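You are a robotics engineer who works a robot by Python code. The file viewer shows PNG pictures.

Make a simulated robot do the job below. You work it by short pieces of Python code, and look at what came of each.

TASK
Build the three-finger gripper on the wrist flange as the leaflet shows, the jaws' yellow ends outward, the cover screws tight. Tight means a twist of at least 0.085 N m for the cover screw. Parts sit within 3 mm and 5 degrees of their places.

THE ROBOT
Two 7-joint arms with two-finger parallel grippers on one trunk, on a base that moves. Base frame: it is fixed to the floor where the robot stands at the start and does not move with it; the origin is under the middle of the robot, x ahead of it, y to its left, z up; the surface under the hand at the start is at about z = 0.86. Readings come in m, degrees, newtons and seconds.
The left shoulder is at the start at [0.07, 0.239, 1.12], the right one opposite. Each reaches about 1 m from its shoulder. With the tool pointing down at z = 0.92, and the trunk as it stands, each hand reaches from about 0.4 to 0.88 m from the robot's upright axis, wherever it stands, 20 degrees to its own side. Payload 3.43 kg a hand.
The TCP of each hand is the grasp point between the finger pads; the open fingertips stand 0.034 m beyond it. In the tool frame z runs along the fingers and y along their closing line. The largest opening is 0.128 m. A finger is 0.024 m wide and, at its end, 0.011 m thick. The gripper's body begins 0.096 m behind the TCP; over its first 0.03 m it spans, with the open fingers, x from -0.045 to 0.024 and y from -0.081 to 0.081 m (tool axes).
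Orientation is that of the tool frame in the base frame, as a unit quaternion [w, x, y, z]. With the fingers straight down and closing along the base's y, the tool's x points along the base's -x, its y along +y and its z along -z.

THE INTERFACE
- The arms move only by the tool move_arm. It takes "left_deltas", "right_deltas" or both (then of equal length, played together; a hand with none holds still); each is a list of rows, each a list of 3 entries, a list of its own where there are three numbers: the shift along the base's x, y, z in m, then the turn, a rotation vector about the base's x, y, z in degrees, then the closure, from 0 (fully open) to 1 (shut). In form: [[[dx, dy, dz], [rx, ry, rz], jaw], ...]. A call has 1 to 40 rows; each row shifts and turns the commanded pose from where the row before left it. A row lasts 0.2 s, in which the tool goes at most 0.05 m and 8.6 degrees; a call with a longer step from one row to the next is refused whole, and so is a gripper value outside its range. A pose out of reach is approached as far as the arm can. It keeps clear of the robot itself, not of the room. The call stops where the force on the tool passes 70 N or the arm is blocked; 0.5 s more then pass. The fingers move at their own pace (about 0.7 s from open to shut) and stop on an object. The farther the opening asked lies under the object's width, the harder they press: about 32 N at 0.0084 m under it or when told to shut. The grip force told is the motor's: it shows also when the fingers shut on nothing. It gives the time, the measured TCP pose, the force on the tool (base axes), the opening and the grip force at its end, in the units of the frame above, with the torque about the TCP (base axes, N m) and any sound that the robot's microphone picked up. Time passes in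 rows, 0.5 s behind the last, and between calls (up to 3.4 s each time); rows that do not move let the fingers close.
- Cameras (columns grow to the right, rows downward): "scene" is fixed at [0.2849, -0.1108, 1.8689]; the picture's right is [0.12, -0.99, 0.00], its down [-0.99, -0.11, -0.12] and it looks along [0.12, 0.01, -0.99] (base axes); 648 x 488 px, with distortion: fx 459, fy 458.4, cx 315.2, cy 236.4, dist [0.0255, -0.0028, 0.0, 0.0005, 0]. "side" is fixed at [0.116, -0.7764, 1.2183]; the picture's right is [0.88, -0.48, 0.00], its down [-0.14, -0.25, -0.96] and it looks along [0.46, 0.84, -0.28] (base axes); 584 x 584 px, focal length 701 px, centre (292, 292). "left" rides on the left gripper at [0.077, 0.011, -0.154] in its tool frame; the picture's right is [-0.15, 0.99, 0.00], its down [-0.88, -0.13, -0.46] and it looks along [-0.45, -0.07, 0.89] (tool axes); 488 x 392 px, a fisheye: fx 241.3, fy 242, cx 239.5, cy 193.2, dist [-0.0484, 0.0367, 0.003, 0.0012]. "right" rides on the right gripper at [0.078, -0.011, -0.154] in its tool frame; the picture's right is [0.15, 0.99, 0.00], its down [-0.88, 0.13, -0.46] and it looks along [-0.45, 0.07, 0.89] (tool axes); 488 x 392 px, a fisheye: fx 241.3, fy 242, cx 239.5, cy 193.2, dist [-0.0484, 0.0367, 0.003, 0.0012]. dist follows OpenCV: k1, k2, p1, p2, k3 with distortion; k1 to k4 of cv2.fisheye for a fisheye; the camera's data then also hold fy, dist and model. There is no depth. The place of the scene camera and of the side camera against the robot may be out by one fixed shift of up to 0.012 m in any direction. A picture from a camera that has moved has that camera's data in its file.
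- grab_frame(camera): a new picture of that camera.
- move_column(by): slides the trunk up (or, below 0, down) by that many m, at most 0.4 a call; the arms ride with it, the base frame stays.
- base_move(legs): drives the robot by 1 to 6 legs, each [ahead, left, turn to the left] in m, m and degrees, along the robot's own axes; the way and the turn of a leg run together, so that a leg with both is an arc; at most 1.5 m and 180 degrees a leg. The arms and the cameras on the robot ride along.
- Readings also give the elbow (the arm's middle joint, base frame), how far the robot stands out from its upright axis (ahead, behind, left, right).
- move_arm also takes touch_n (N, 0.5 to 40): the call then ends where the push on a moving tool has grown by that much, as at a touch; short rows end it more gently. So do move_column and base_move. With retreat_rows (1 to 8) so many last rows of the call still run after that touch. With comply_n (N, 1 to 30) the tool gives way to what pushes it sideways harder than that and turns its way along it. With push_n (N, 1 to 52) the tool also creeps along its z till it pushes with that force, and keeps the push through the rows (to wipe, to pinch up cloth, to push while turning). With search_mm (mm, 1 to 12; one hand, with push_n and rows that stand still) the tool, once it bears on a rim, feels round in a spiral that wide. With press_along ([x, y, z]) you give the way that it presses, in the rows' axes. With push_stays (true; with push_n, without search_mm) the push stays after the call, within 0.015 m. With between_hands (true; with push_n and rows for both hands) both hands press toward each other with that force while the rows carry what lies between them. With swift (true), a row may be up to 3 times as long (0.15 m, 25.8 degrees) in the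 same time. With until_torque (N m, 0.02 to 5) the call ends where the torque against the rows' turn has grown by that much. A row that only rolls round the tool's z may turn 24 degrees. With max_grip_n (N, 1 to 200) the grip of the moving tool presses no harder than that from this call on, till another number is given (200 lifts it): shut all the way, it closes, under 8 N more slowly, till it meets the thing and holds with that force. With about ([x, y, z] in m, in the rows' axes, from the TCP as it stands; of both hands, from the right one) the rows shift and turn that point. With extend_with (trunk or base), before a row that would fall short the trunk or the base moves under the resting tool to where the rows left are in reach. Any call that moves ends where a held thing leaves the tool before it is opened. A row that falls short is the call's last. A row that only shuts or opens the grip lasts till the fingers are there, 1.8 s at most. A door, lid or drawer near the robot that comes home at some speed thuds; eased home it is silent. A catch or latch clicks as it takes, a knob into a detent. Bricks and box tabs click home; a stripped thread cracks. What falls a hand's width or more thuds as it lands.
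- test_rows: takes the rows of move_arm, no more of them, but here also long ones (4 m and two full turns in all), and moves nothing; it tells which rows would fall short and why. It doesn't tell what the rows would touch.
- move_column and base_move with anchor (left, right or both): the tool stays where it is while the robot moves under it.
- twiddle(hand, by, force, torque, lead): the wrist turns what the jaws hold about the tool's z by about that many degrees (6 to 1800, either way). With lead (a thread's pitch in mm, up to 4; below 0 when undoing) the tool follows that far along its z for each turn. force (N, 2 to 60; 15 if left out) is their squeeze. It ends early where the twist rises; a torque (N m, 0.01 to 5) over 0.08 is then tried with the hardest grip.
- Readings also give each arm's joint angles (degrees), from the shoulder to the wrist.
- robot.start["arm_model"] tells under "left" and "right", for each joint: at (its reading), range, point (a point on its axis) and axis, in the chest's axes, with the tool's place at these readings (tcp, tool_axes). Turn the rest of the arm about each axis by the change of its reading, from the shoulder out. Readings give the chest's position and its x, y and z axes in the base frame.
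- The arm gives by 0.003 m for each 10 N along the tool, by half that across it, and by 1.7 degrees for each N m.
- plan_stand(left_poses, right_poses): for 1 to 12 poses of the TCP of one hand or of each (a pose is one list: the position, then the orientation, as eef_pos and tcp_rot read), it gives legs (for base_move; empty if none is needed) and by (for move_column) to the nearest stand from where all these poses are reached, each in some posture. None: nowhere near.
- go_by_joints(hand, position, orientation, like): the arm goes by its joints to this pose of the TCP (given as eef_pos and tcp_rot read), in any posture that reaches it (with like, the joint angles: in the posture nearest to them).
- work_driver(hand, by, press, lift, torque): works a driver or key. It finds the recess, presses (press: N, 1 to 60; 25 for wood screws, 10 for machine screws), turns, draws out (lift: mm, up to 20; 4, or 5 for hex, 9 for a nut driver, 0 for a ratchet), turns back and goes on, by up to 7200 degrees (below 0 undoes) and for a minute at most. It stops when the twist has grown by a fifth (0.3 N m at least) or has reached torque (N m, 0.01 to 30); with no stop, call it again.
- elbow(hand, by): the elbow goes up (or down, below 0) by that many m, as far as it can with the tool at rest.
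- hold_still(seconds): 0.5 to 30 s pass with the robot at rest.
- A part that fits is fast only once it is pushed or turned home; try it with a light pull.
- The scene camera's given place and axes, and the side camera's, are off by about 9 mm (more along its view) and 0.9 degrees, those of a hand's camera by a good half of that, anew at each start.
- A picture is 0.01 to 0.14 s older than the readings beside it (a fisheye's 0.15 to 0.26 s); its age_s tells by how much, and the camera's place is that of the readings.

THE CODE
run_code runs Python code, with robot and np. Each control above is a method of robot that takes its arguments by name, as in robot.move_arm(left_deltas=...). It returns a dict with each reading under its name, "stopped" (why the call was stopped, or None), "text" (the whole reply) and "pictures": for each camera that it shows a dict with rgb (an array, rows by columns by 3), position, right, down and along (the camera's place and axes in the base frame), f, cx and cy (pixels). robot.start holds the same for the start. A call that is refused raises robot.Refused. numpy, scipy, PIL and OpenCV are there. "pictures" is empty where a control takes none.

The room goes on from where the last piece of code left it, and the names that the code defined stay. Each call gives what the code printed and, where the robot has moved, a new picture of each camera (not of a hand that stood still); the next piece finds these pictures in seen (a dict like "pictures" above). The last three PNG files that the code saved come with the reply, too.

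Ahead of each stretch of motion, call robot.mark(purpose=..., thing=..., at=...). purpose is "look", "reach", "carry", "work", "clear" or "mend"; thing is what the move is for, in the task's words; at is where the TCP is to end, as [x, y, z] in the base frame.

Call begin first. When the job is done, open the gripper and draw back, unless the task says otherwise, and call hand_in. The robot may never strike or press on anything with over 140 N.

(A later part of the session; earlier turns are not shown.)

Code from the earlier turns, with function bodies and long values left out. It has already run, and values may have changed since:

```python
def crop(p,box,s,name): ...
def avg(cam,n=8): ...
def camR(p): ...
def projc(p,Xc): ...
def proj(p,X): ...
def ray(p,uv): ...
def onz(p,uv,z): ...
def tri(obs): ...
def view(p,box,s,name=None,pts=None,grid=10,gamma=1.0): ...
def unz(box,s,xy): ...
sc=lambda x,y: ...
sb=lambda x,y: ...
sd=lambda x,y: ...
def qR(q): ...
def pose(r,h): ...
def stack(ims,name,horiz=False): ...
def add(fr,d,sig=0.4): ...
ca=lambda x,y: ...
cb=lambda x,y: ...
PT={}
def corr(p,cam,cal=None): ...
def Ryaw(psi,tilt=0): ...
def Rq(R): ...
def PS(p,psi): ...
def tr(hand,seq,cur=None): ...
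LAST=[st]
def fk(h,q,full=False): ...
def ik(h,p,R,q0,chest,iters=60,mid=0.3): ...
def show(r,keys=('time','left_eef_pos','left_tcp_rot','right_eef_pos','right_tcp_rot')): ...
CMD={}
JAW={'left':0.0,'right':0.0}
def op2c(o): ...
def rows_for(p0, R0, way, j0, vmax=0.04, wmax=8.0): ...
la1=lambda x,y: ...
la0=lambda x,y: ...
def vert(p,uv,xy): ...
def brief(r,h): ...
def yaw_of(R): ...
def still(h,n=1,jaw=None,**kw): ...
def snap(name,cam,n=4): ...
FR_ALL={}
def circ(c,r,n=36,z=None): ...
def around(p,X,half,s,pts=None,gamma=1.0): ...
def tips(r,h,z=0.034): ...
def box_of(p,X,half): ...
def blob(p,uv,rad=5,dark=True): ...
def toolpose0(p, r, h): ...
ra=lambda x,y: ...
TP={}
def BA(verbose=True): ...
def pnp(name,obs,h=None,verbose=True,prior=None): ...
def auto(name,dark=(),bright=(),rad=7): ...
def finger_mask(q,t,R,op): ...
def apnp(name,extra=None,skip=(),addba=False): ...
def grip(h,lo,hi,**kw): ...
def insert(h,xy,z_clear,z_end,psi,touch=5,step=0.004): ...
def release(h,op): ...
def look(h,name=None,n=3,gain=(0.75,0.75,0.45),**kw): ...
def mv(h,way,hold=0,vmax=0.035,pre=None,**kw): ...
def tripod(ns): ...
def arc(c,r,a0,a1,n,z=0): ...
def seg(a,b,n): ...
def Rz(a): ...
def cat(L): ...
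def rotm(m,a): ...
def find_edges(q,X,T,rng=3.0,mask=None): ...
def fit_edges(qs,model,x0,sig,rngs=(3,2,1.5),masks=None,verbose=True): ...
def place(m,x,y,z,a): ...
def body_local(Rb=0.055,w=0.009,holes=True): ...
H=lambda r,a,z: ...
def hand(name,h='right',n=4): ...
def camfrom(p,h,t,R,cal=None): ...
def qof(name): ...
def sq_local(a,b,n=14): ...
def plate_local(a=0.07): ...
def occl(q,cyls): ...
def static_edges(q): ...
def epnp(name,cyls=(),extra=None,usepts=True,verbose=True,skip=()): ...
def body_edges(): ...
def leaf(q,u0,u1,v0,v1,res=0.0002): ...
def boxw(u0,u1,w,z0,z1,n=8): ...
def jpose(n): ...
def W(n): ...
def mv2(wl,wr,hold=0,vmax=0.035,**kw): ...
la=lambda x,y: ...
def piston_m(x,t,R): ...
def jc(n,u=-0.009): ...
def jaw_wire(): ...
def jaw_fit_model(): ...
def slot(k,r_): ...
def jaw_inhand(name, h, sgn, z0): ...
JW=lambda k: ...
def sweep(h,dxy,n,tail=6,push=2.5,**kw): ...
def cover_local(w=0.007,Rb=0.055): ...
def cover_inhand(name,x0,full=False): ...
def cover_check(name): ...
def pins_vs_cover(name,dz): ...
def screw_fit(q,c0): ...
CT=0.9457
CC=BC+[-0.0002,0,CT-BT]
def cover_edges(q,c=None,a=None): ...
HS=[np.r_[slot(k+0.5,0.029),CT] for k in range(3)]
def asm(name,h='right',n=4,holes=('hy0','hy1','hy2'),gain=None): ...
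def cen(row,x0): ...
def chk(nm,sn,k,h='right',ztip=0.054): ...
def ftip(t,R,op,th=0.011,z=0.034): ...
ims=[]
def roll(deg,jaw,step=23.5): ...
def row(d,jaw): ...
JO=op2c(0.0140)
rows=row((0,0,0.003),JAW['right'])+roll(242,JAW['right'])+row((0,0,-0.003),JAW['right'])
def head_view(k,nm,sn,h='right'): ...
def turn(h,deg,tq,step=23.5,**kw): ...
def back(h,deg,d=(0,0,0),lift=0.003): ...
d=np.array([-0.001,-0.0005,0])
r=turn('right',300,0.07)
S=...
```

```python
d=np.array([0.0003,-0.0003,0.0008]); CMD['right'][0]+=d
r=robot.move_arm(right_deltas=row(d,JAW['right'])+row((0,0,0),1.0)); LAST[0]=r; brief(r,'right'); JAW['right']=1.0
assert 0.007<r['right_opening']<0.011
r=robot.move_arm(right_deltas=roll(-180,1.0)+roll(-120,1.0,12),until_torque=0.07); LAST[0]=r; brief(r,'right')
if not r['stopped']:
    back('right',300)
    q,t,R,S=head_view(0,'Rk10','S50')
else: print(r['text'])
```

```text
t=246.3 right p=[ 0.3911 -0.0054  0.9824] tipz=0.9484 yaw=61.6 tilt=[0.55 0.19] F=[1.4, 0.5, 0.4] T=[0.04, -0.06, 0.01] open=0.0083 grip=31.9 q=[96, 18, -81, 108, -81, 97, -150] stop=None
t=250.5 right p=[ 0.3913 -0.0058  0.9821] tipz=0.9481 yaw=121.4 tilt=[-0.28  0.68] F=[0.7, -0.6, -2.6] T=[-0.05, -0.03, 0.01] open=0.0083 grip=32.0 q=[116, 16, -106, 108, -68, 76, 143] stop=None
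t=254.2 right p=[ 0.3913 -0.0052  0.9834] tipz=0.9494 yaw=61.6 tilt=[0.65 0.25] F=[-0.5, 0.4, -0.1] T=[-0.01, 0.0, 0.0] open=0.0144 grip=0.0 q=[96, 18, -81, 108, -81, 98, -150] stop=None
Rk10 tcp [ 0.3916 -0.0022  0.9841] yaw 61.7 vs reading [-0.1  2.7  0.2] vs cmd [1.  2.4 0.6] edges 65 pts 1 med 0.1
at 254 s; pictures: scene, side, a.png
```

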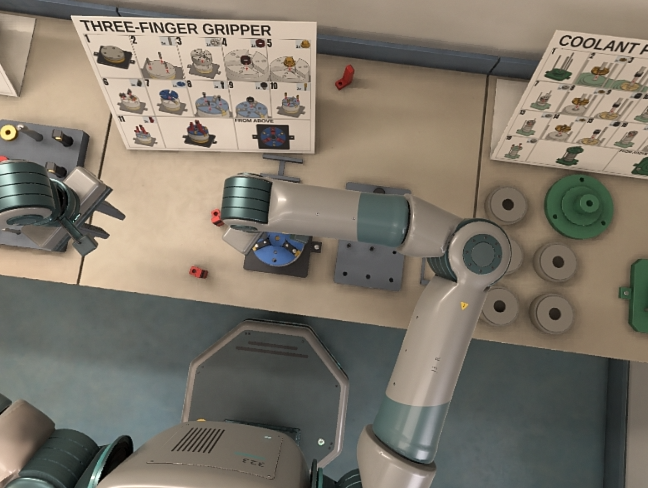

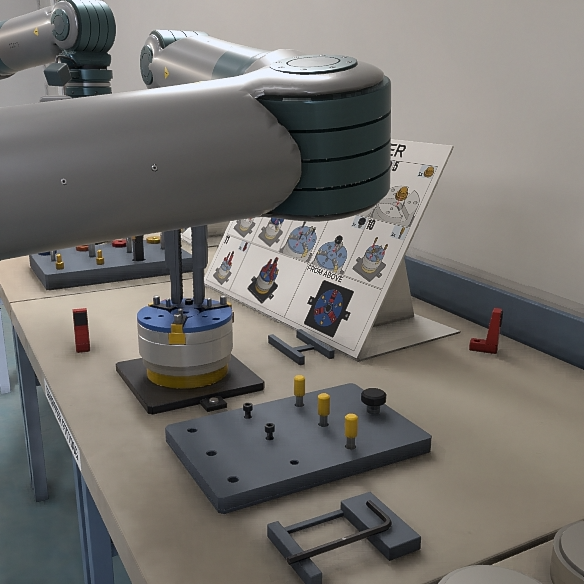

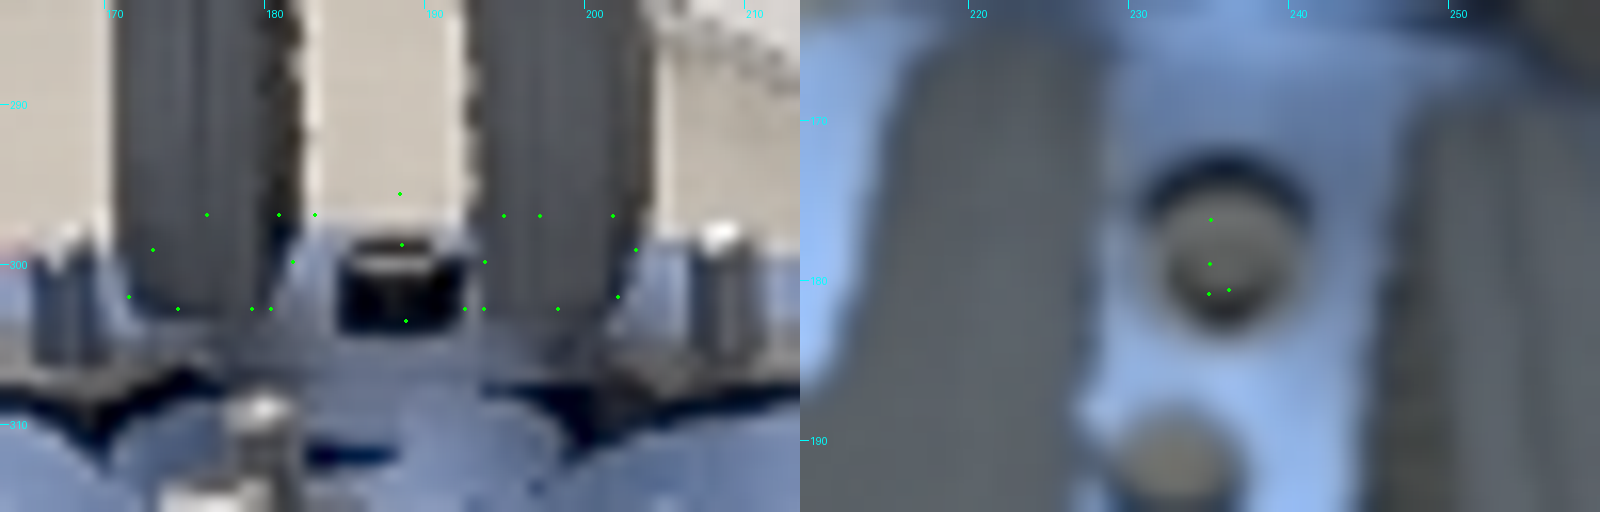

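```python
d=np.array([0.0,0.0,-0.0012]); CMD['right'][0]+=d
r=robot.move_arm(right_deltas=row(d,JAW['right'])+row((0,0,0),1.0)); LAST[0]=r; brief(r,'right'); JAW['right']=1.0
assert 0.007<r['right_opening']<0.011
r=robot.move_arm(right_deltas=roll(-296,1.0,7.5),until_torque=0.11); LAST[0]=r; brief(r,'right')
print(r['text'])
q,t,R,S=head_view(0,'Rk11','S51')
```

```text
t=254.8 right p=[ 0.3916 -0.0053  0.983 ] tipz=0.9490 yaw=61.6 tilt=[0.65 0.25] F=[0.8, 0.5, 1.8] T=[0.01, -0.06, -0.01] open=0.0076 grip=31.8 q=[96, 18, -81, 108, -81, 98, -150] stop=None
t=259.2 right p=[ 0.3921 -0.0042  0.9822] tipz=0.9482 yaw=-71.9 tilt=[-0.39 -0.14] F=[0.9, -1.4, 1.3] T=[0.0, 0.01, -0.1] open=0.0076 grip=32.1 q=[102, 18, -89, 108, -78, 91, -18] stop=stopped in row 20 (right hand): the torque grew by the amount asked; the commanded pose is now the measured one
   stopped in row 20 (right hand): the torque grew by the amount asked; the commanded pose is now the measured one
time: 259.2
left_eef_pos: [0.3591, 0.2766, 1.0381]
left_tcp_rot: [-0.001, -0.488, 0.873, -0.003]
left_wrist_force: [0.7, -0.5, 0.2]
left_wrist_torque: [-0.02, 0.01, 0.01]
left_opening: 0.0342
left_grasp_force: 0.0
left_joint angles: [113.7, 55.3, -93.3, 121.9, -70.2, 96.3, -54.1]
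left_elbow: [0.2013, 0.5741, 1.2255]
right_eef_pos: [0.3921, -0.0042, 0.9822]
right_tcp_rot: [0.003, 0.587, 0.81, -0.002]
right_wrist_force: [0.9, -1.4, 1.3]
right_wrist_torque: [0.0, 0.01, -0.1]
right_opening: 0.0076
right_grasp_force: 32.1
right_joint angles: [102.4, 18.0, -89.3, 108.0, -77.8, 90.9, -18.1]
right_elbow: [0.3557, -0.3397, 1.2107]
right joints allow a turn about the tool's z of: [230.0, -150.0]
trunk travel left (down, up): [-0.601, 0.339]
robot x, y, heading: [-0.128, 0.0009, -0.3]
stands out: [0.583, 0.299, 0.645, 0.398]
chest position: [-0.117, 0.002, 1.1198]
chest axes: [[1.0, -0.0024, -0.0042], [0.0024, 1.0, -0.0011], [0.0042, 0.0011, 1.0]]
stopped in row 20 (right hand): the torque grew by the amount asked; the commanded pose is now the measured one
Rk11 tcp [ 0.3918 -0.0037  0.9826] yaw -72.36 vs reading [0.2 0.  0.2] vs cmd [1.2 0.9 0.3] edges 49 pts 2 med 0.14
at 259 s; pictures: scene, right, side, a.png
```

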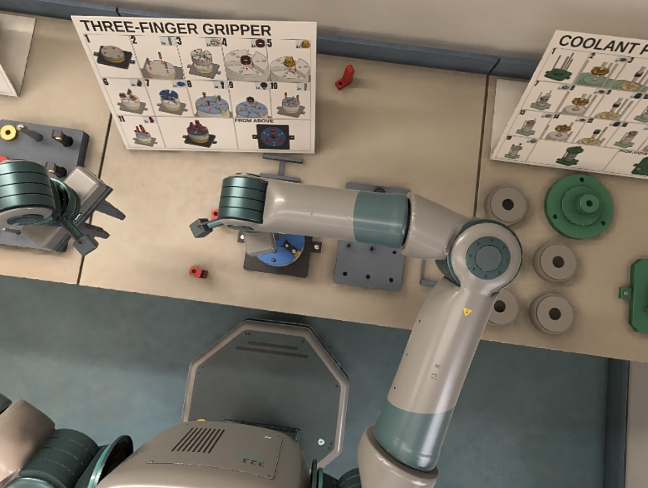

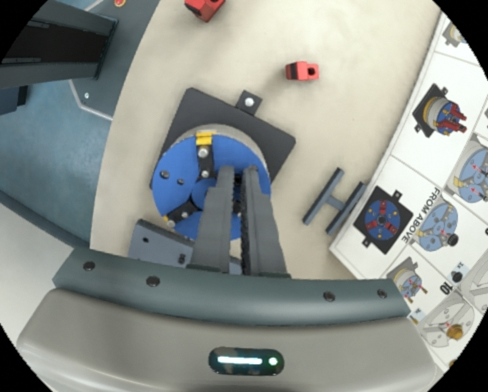

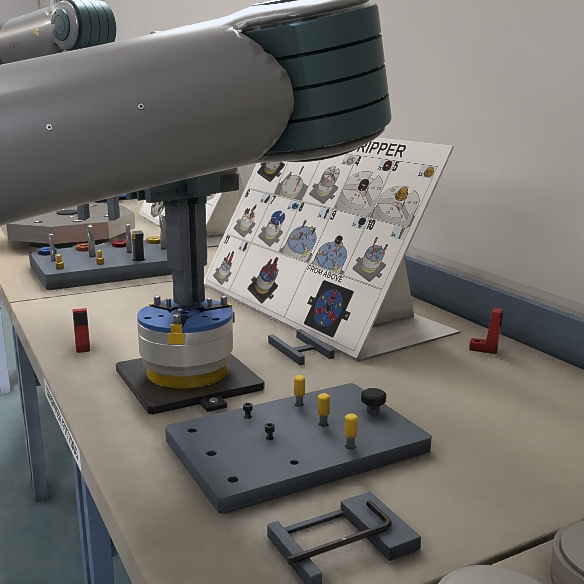

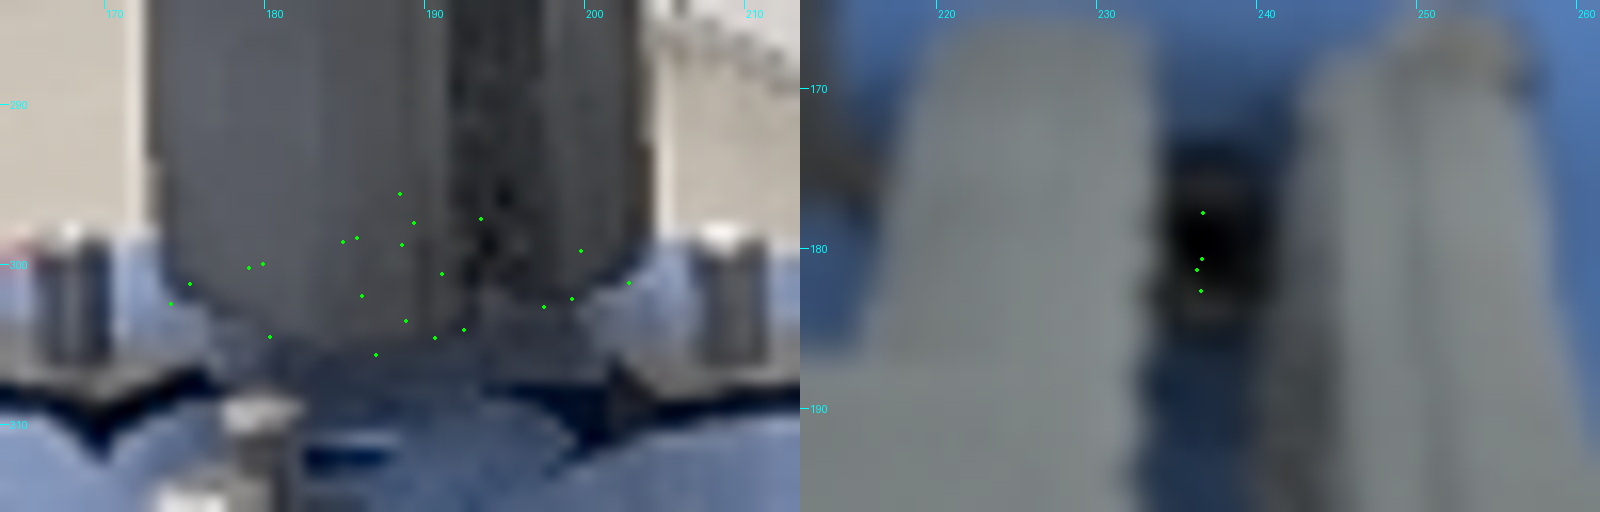

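```python
def tq(h,n=6):
    T=[];F=[]
    for i in range(n):
        r=robot.hold_still(seconds=0.5); T.append(r[h+'_wrist_torque']); F.append(r[h+'_wrist_force'])
    LAST[0]=r; print('Tz',[x[2] for x in T],'mean T',np.round(np.mean(T,0),3),'F',np.round(np.mean(F,0),1),'yaw',round(yaw_of(pose(r,h)[1]),1)); return np.mean(T,0)
tq('right',3)
Sb=corr(FR_ALL['S50'][1],'side')
a=view(Sb,(128,285,248,390),7); b=view(S,(128,285,248,390),7)
stack([a,b],'a.png',True)
```

```text
Tz [-0.03, -0.02, -0.05] mean T [-0.043 -0.067 -0.033] F [ 1.7 -1.8  0. ] yaw -71.6
at 261 s; pictures: scene, side, a.png
```

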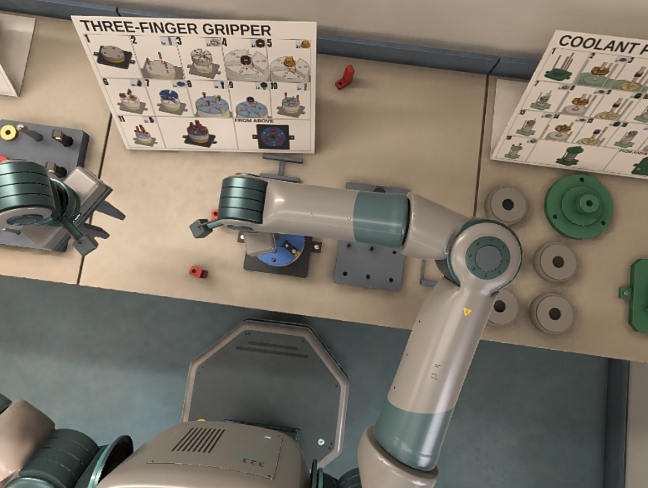

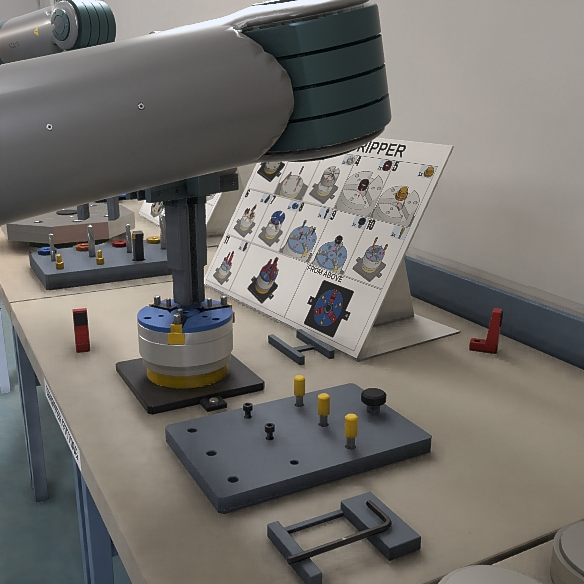

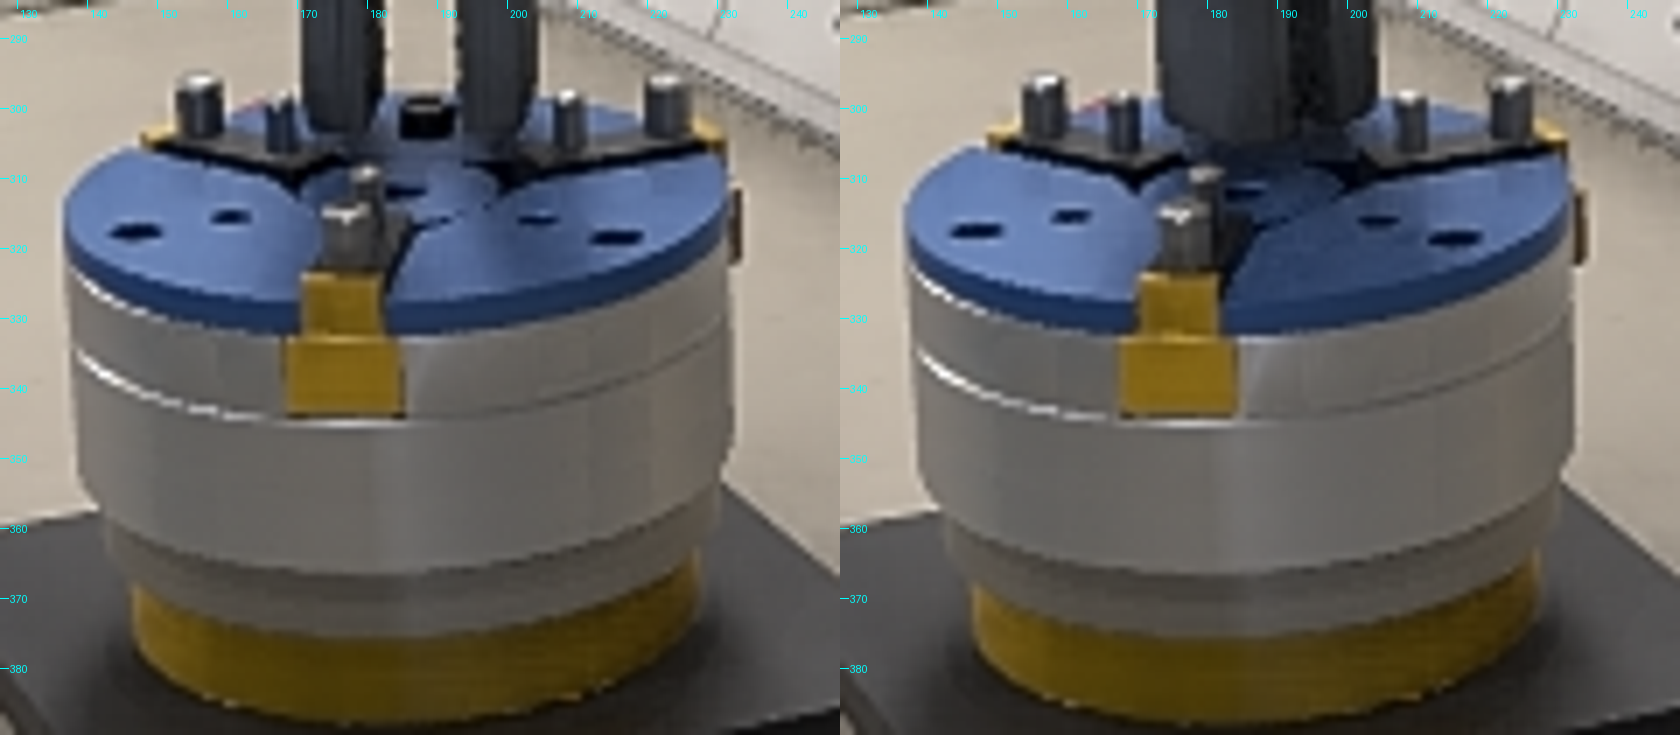

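```python
for i in range(4):
    r=robot.move_arm(right_deltas=roll(-5,1.0,1.7)); LAST[0]=r; brief(r,'right')
    if r['right_wrist_torque'][2]>=0.115: break
```

```text
t=261.8 right p=[ 0.392  -0.0039  0.9822] tipz=0.9482 yaw=-76.2 tilt=[-0.57  0.01] F=[-0.4, -3.0, 0.1] T=[-0.08, -0.03, 0.15] open=0.0077 grip=32.1 q=[103, 18, -90, 108, -78, 91, -14] stop=None
at 262 s; pictures: scene, right, side
```

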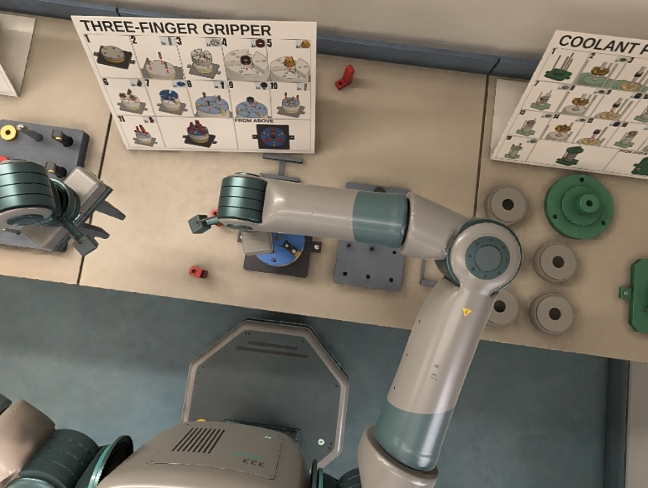

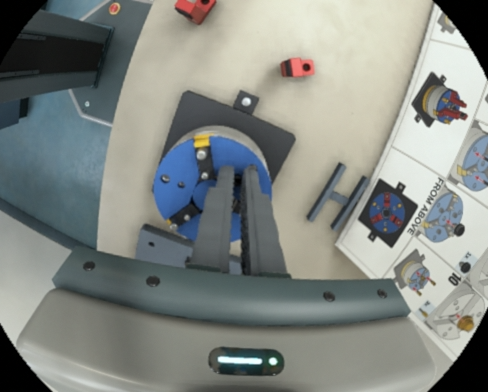

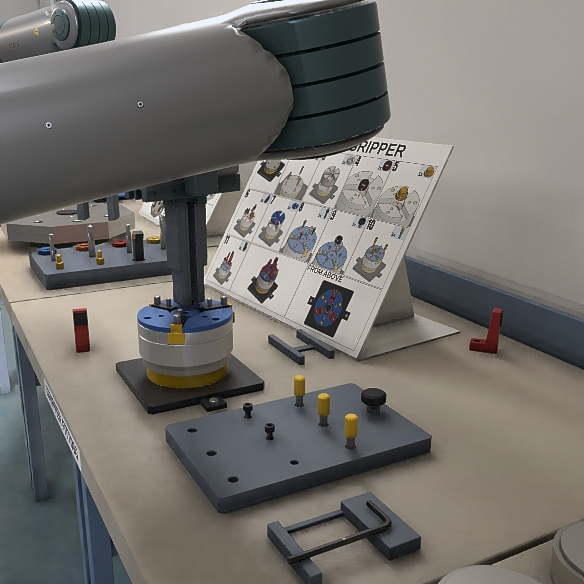

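```python
CMD['right']=[np.array([0.3915,-0.0042,0.9822]),Ryaw(-76.6)]
robot.mark(purpose='clear',thing='first cover screw',at=[0.3915,-0.004,1.0])
release('right',0.0140)
robot.mark(purpose='mend',thing='jaw that slid outward',at=[0.4443,-0.0298,0.985])
r=mv('right',[((0.3915,-0.0042,1.000),-78,None),((0.440,-0.026,1.002),-88,None),((0.4515,-0.0298,0.997),-91,None),((0.4515,-0.0298,0.9855),-91,None)],hold=0)
q,t,R=asm('Rk12'); S=snap('S52','side',6)
pts=np.array([[*slot(k,r_),0.9575] for k in range(3) for r_ in (0.027,0.045)])
a=around(S,CC+[0.02,0,0.005],(65,32),9,pts=np.r_[pts,ftip(t,R,r['right_opening'])[::2]],gamma=0.8); b=around(q,CC+[0.02,0,0],(90,70),5,pts=pts,gamma=0.8)
stack([a,b],'a.png')
```

```text
t=262.3 right p=[ 0.3923 -0.0038  0.9824] tipz=0.9484 yaw=-76.4 tilt=[-0.25  0.05] F=[0.0, -0.5, -0.2] T=[0.0, 0.04, 0.02] open=0.014 grip=0.0 q=[102, 18, -90, 108, -78, 91, -14] stop=None
t=263.9 right p=[ 0.4536 -0.0325  0.9873] tipz=0.9533 yaw=-90.8 tilt=[-0.16 -0.16] F=[0.1, -0.6, -0.2] T=[-0.02, -0.02, 0.0] open=0.014 grip=0.0 q=[102, 20, -91, 99, -78, 92, -10] stop=None
   meas-cmd mm [ 2.1 -2.7  1.8]
Rk12 tcp [ 0.4515 -0.0301  0.9871] yaw -90.85 vs reading [-1.6  1.9  0.4] vs cmd [-0.  -0.3  1.6] edges 60 pts 2 med 0.19
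at 264 s; pictures: scene, right, side, a.png
```

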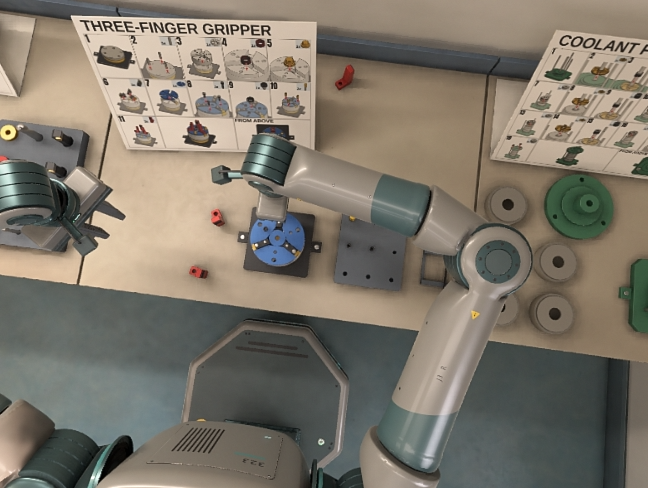

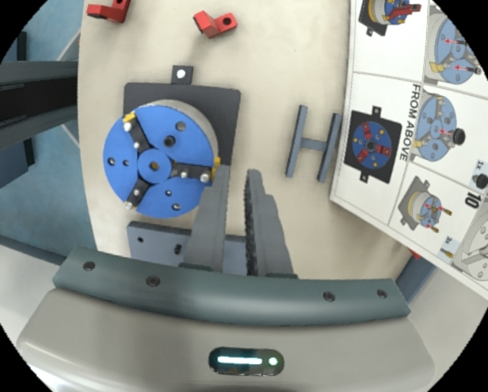

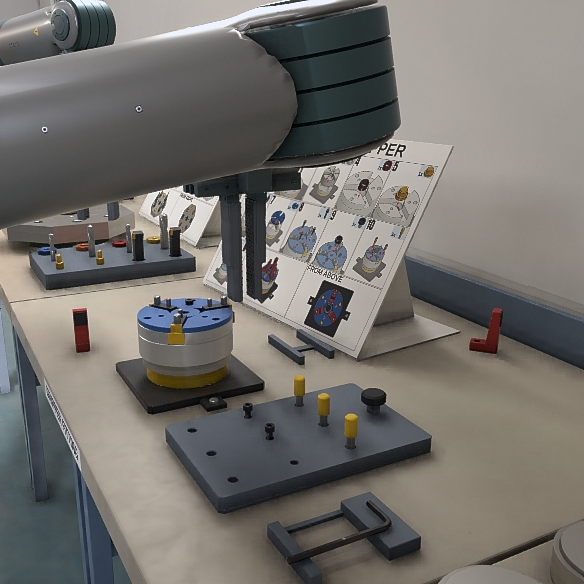

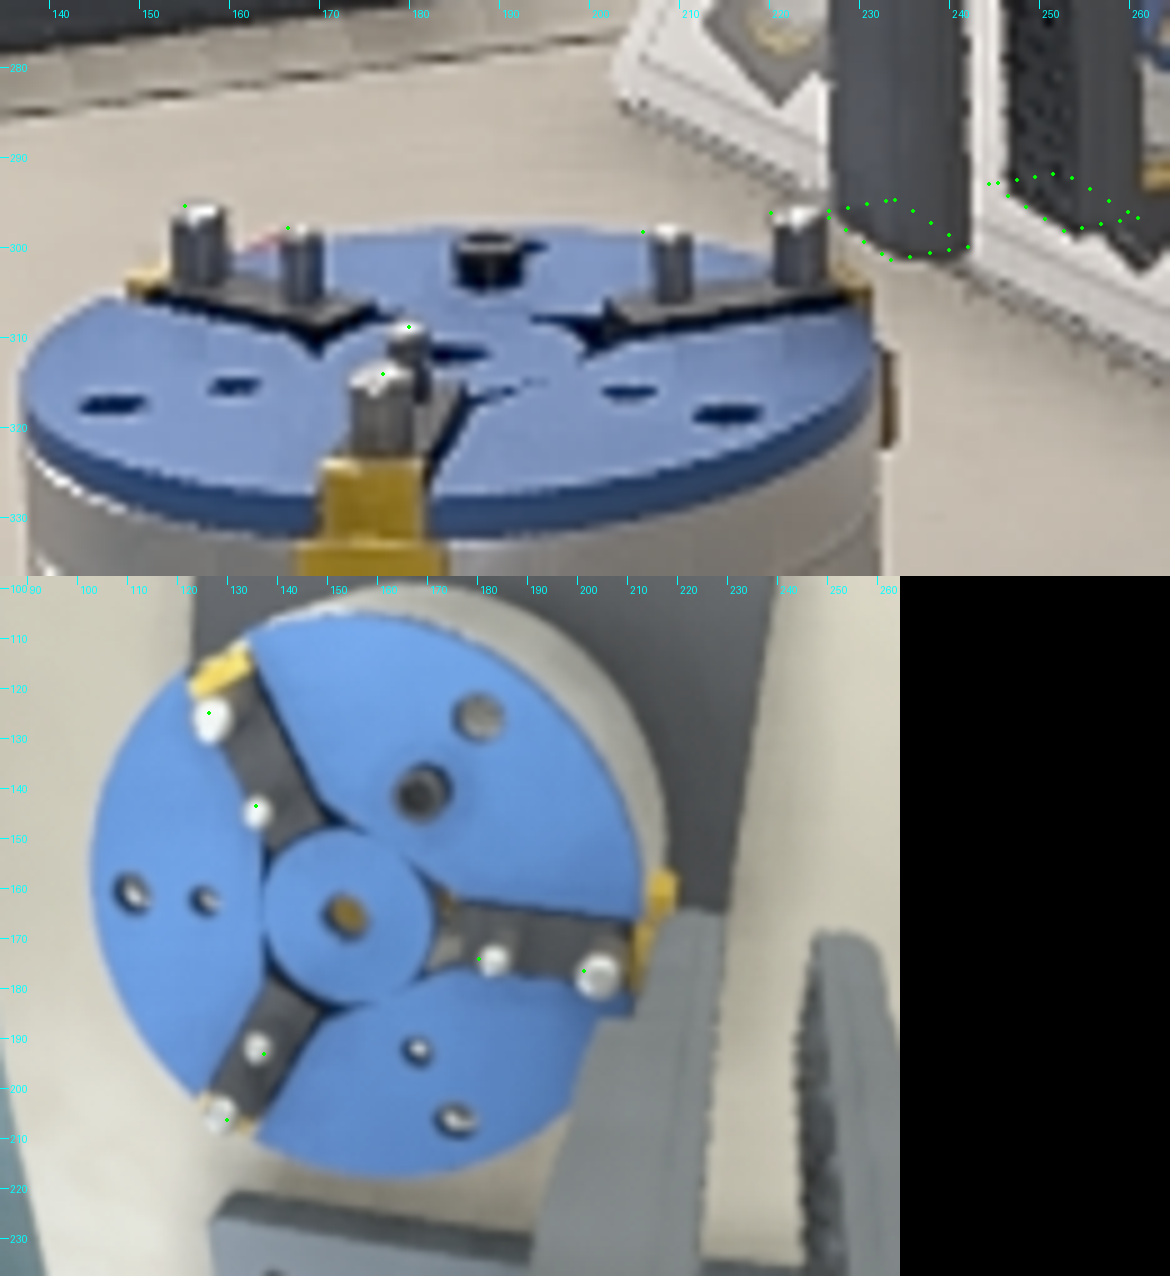

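```python
r=mv('right',[((0.4490,-0.0298,0.9845),-91,None),((0.4440,-0.0298,0.9845),-91,None,0.002)],touch_n=8)
q,t,R=asm('Rk13'); S=snap('S53','side',6)
a=around(S,CC+[0.02,0,0.005],(65,32),9,pts=np.r_[pts,ftip(t,R,r['right_opening'])[::2]],gamma=0.8); b=around(q,CC+[0.02,0,0],(90,70),5,pts=pts,gamma=0.8)
stack([a,b],'a.png')
print(PT['scr1'],PT['scr2'])
tr('right',[((0.385,-0.179,0.95),62),((0.385,-0.179,0.9185),62),((0.3483,-0.0284,1.01),62)])
```

```text
t=265.2 right p=[ 0.444  -0.0305  0.9843] tipz=0.9503 yaw=-90.8 tilt=[-0.16 -0.16] F=[0.4, -0.8, -0.2] T=[-0.03, -0.03, 0.02] open=0.014 grip=0.0 q=[102, 20, -90, 100, -78, 92, -9] stop=None
   meas-cmd mm [ 0.  -0.7 -0.2]
Rk13 tcp [ 0.4435 -0.0293  0.9859] yaw -90.89 vs reading [-0.2  0.5  0.6] vs cmd [-0.5  0.5  1.4] edges 65 pts 2 med 0.22
[ 0.3853 -0.1793  0.8899] [ 0.3847 -0.2292  0.8899]
at 265 s; pictures: scene, right, side, a.png
```

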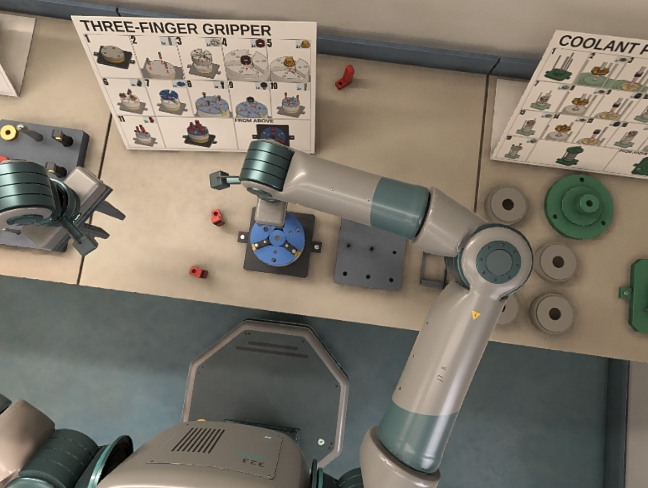

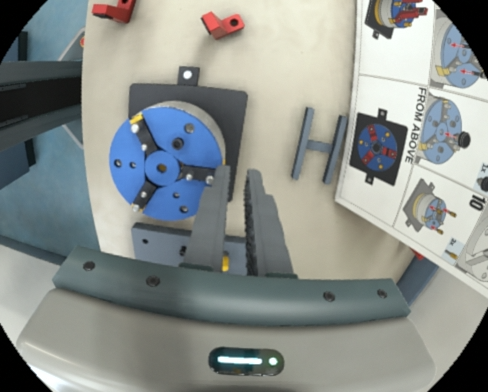

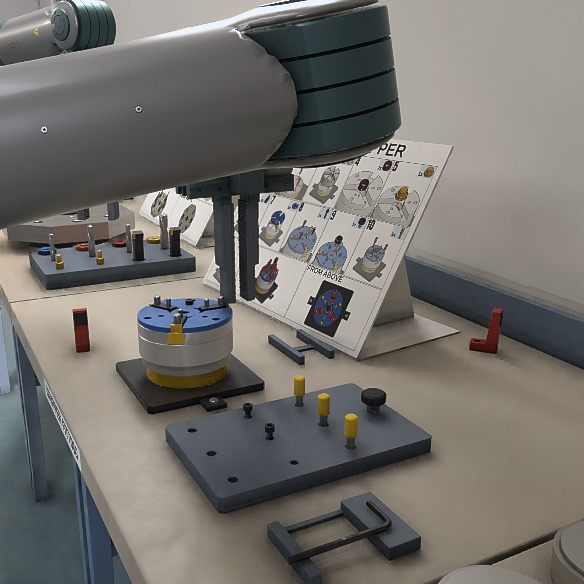

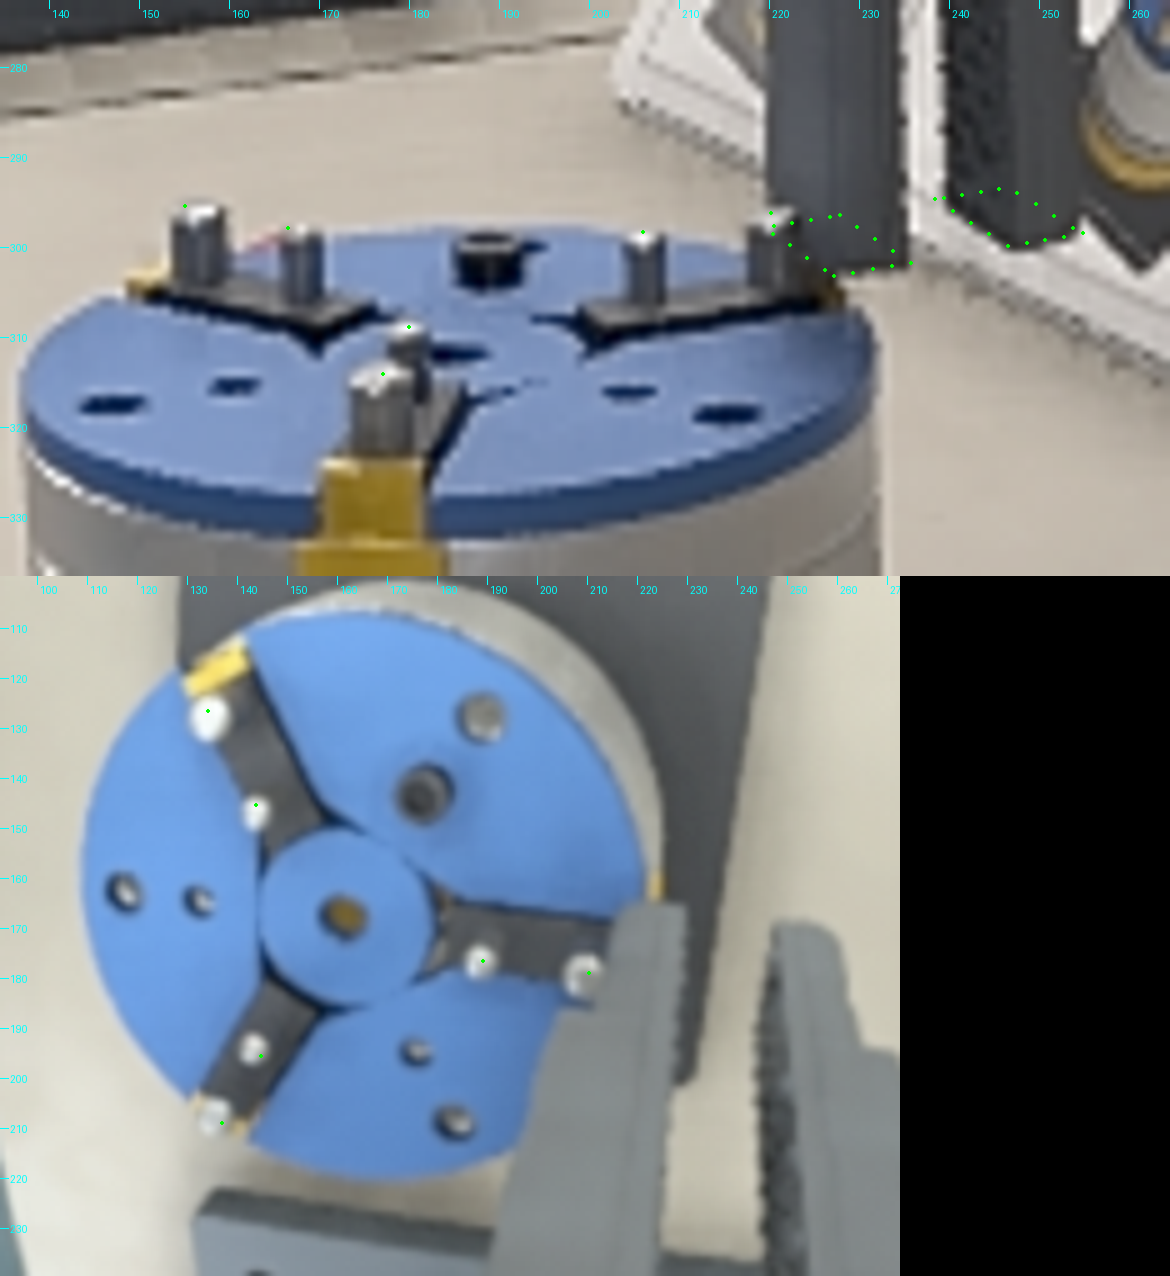

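```python
robot.mark(purpose='reach',thing='second cover screw',at=[0.3853,-0.1793,0.9185])
r=mv('right',[((0.4475,-0.0305,0.992),-91,None),((0.447,-0.045,1.008),-84,None),((0.392,-0.160,0.990),-10,op2c(0.022)),((0.3850,-0.1795,0.955),0,None),((0.3850,-0.1795,0.935),0,None)],hold=1)
def at_tray(nm,X,h='right',ztop=None):
    snap(nm,h,4); q,t,R=epnp(nm)
    ax=np.array([t+R@np.array([0,0,t[2]-z]) for z in (X[2],)])
    around(q,X,(30,25),16,pts=np.r_[[X],ax],gamma=0.8).save('a.png'); return q,t,R
X=np.array([*PT['scr1'][:2],0.8897]); q,t,R=at_tray('Rs1',X)
print(screw_fit(q,X))
```

```text
t=269.4 right p=[ 0.3841 -0.1783  0.9346] tipz=0.9006 yaw=0.0 tilt=[ 0.23 -0.23] F=[0.5, 0.0, 0.0] T=[-0.01, 0.0, -0.01] open=0.0216 grip=0.0 q=[94, 42, -86, 121, -85, 94, -101] stop=None
   meas-cmd mm [-0.9  1.2 -0.4]
Rs1 tcp [ 0.3846 -0.1793  0.9355] yaw 0.06 vs reading [ 0.4 -1.   0.2] vs cmd [-0.4  0.2  0.5] edges 39 pts 4 med 0.1
fit [ 0.3853 -0.1793  0.8897] n 14 med res px 0.06
[ 0.3853 -0.1793  0.8897]
at 269 s; pictures: scene, right, side, a.png
```

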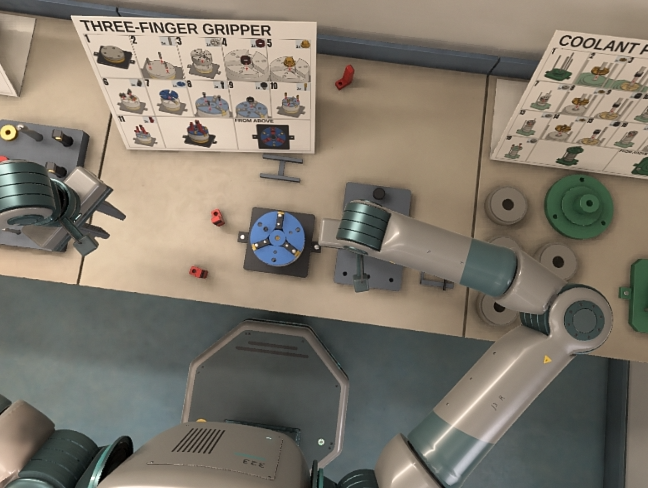

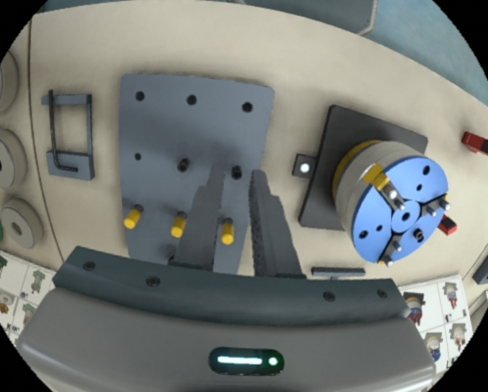

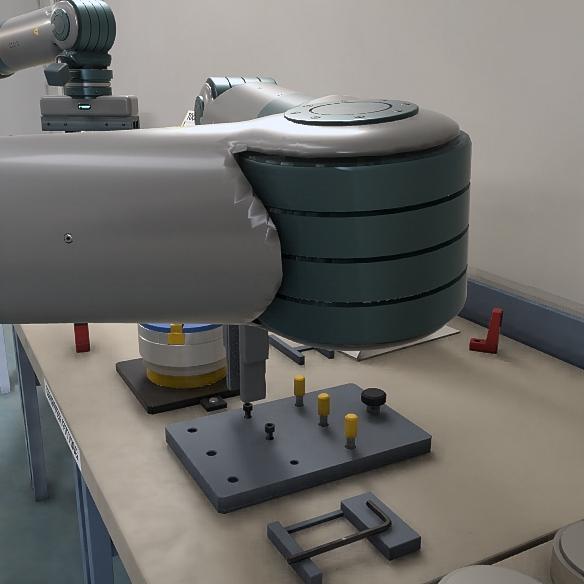

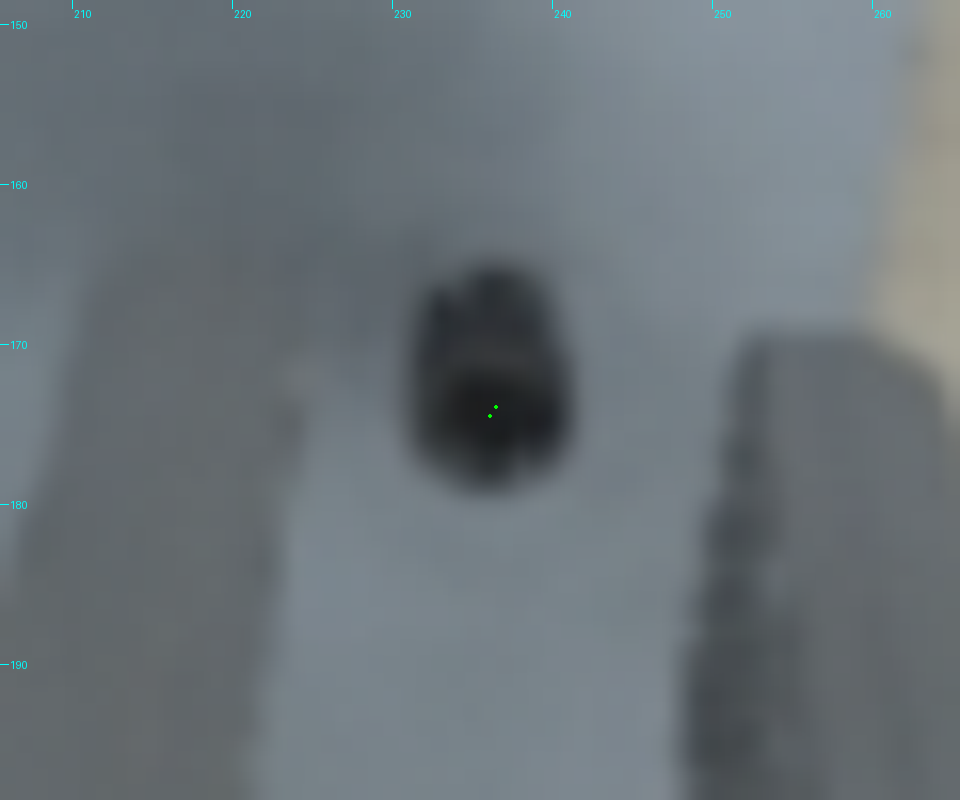

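```python
r=mv('right',[((0.3862,-0.1795,0.9172),0,None)],hold=1)
q,t,R=at_tray('Rs2',X)
Xf=screw_fit(q,X); print('screw in tool mm',np.round(R.T@(Xf-t)*1e3,1))
S=snap('S54','side',4); around(S,X,(30,25),16,pts=np.r_[[X],ftip(t,R,r['right_opening'])[::2]],gamma=0.8).save('b.png')
```

```text
t=270.1 right p=[ 0.3877 -0.1759  0.9182] tipz=0.8842 yaw=0.0 tilt=[ 0.23 -0.23] F=[0.7, 0.3, -0.4] T=[0.0, 0.0, 0.0] open=0.0216 grip=0.0 q=[92, 42, -86, 121, -87, 93, -101] stop=None
   meas-cmd mm [1.5 3.6 1. ]
Rs2 tcp [ 0.3873 -0.1775  0.9198] yaw 0.09 vs reading [-0.5 -1.1  1.1] vs cmd [1.1 2.  2.6] edges 39 pts 4 med 0.09
fit [ 0.3854 -0.1791  0.8897] n 14 med res px 0.1
screw in tool mm [ 2.  -1.8 30.1]
at 270 s; pictures: scene, right, side, a.png, b.png
```

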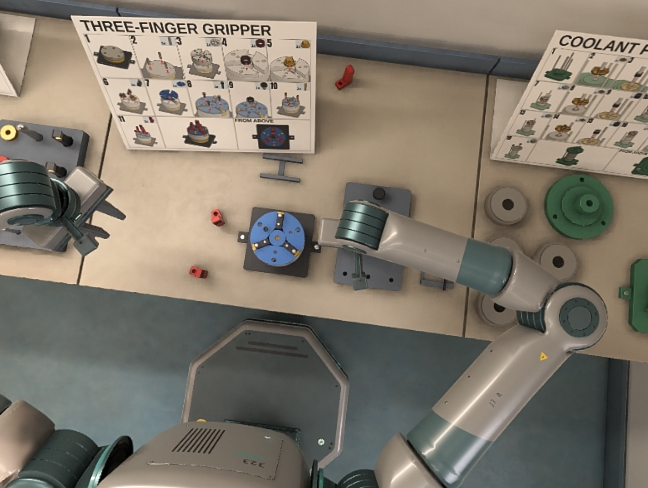

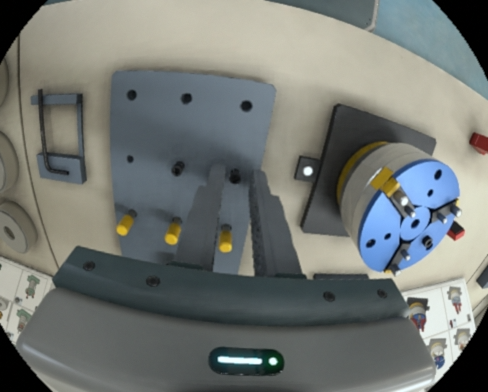

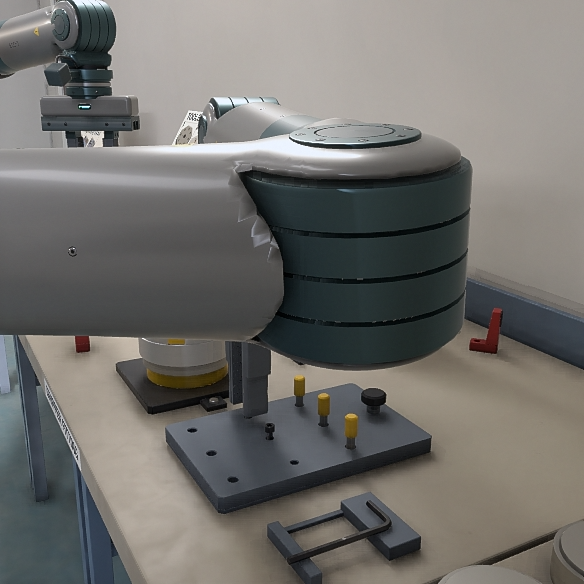

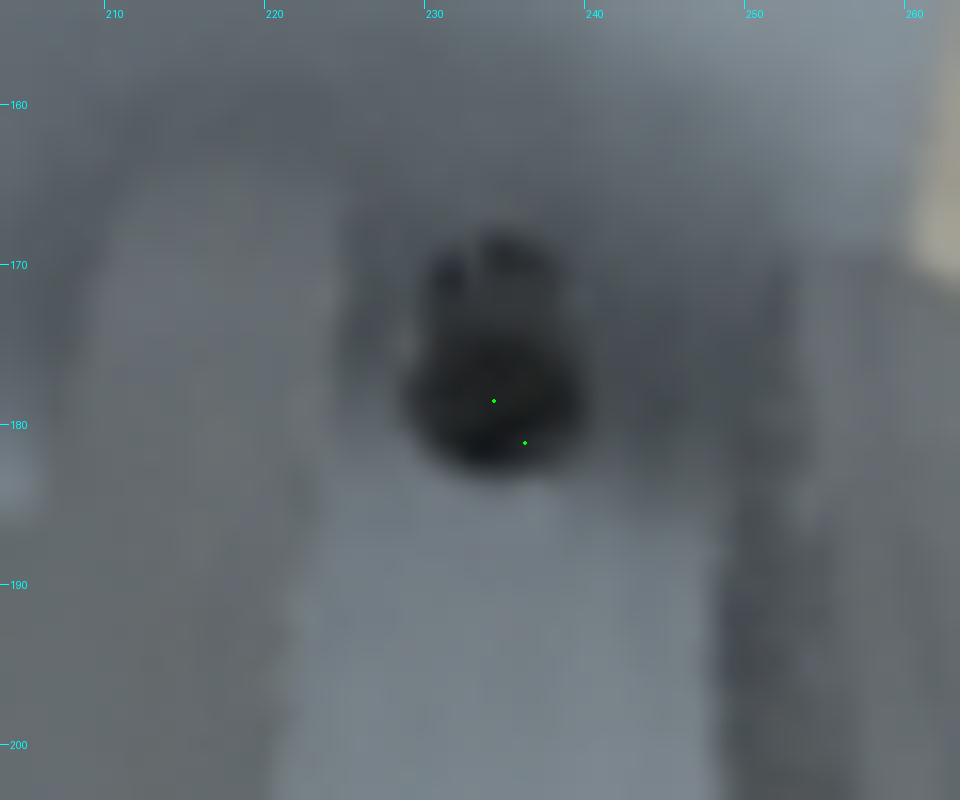

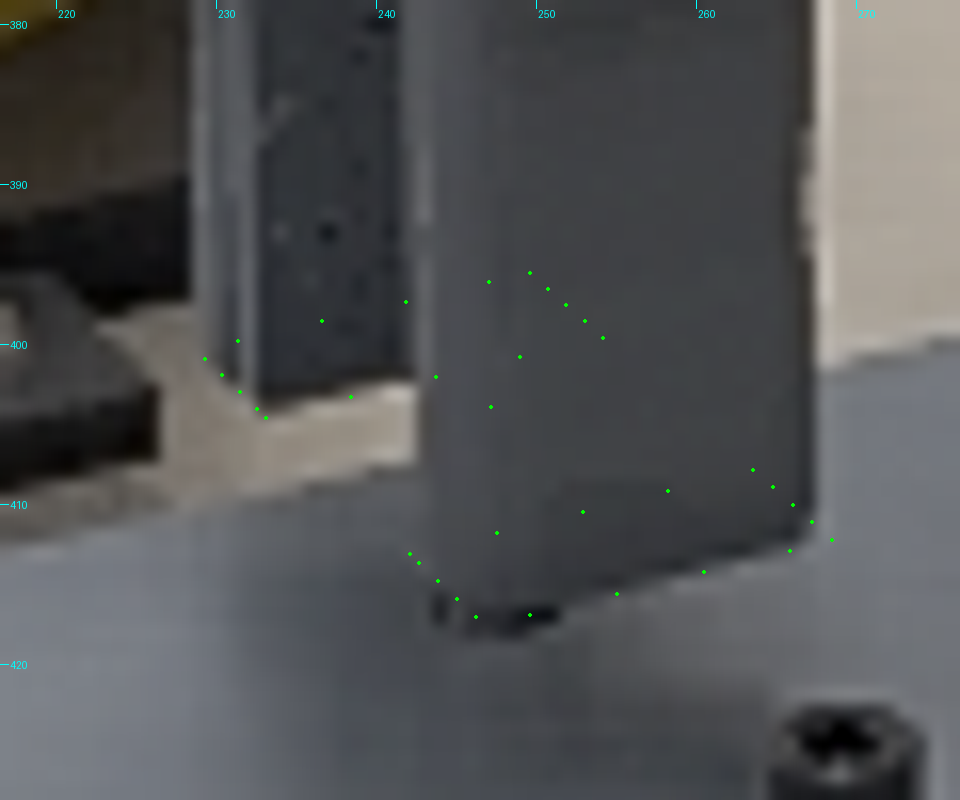

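```python
c=CMD['right'][0]
r=mv('right',[(c+np.array([-0.0013,-0.0010,-0.0015]),0,None)],hold=1)
q,t,R=at_tray('Rs3',X)
Xf=screw_fit(q,X); o=R.T@(Xf-t); print('screw in tool mm',np.round(o*1e3,1))
if abs(o[0])<0.0009 and abs(o[1])<0.0015 and 0.026<o[2]<0.0295:
    grip('right',0.007,0.011)
    q,t,R=at_tray('Rs4',X)
```

```text
t=270.6 right p=[ 0.3865 -0.1794  0.9174] tipz=0.8834 yaw=0.0 tilt=[ 0.23 -0.34] F=[-1.0, -0.3, -0.1] T=[-0.01, -0.03, 0.0] open=0.0216 grip=0.0 q=[92, 42, -87, 122, -87, 93, -101] stop=None
   meas-cmd mm [1.6 1.1 1.7]
Rs3 tcp [ 0.3856 -0.1786  0.9172] yaw 0.16 vs reading [0.2 0.4 0.1] vs cmd [0.7 1.9 1.5] edges 39 pts 4 med 0.13
fit [ 0.3853 -0.1796  0.8897] n 14 med res px 0.21
screw in tool mm [ 0.4 -1.1 27.5]
t=271.2 right p=[ 0.3865 -0.1793  0.9174] tipz=0.8834 yaw=0.0 tilt=[ 0.23 -0.23] F=[-0.2, 0.3, 0.5] T=[0.01, 0.0, 0.0] open=0.0084 grip=32.1 q=[92, 42, -87, 122, -87, 93, -101] stop=None
Rs4 tcp [ 0.3849 -0.1792  0.9167] yaw 0.16 vs reading [-0.5 -0.3 -0.5] vs cmd [0.  1.3 1. ] edges 40 pts 4 med 0.11
at 271 s; pictures: scene, right, side, a.png
```

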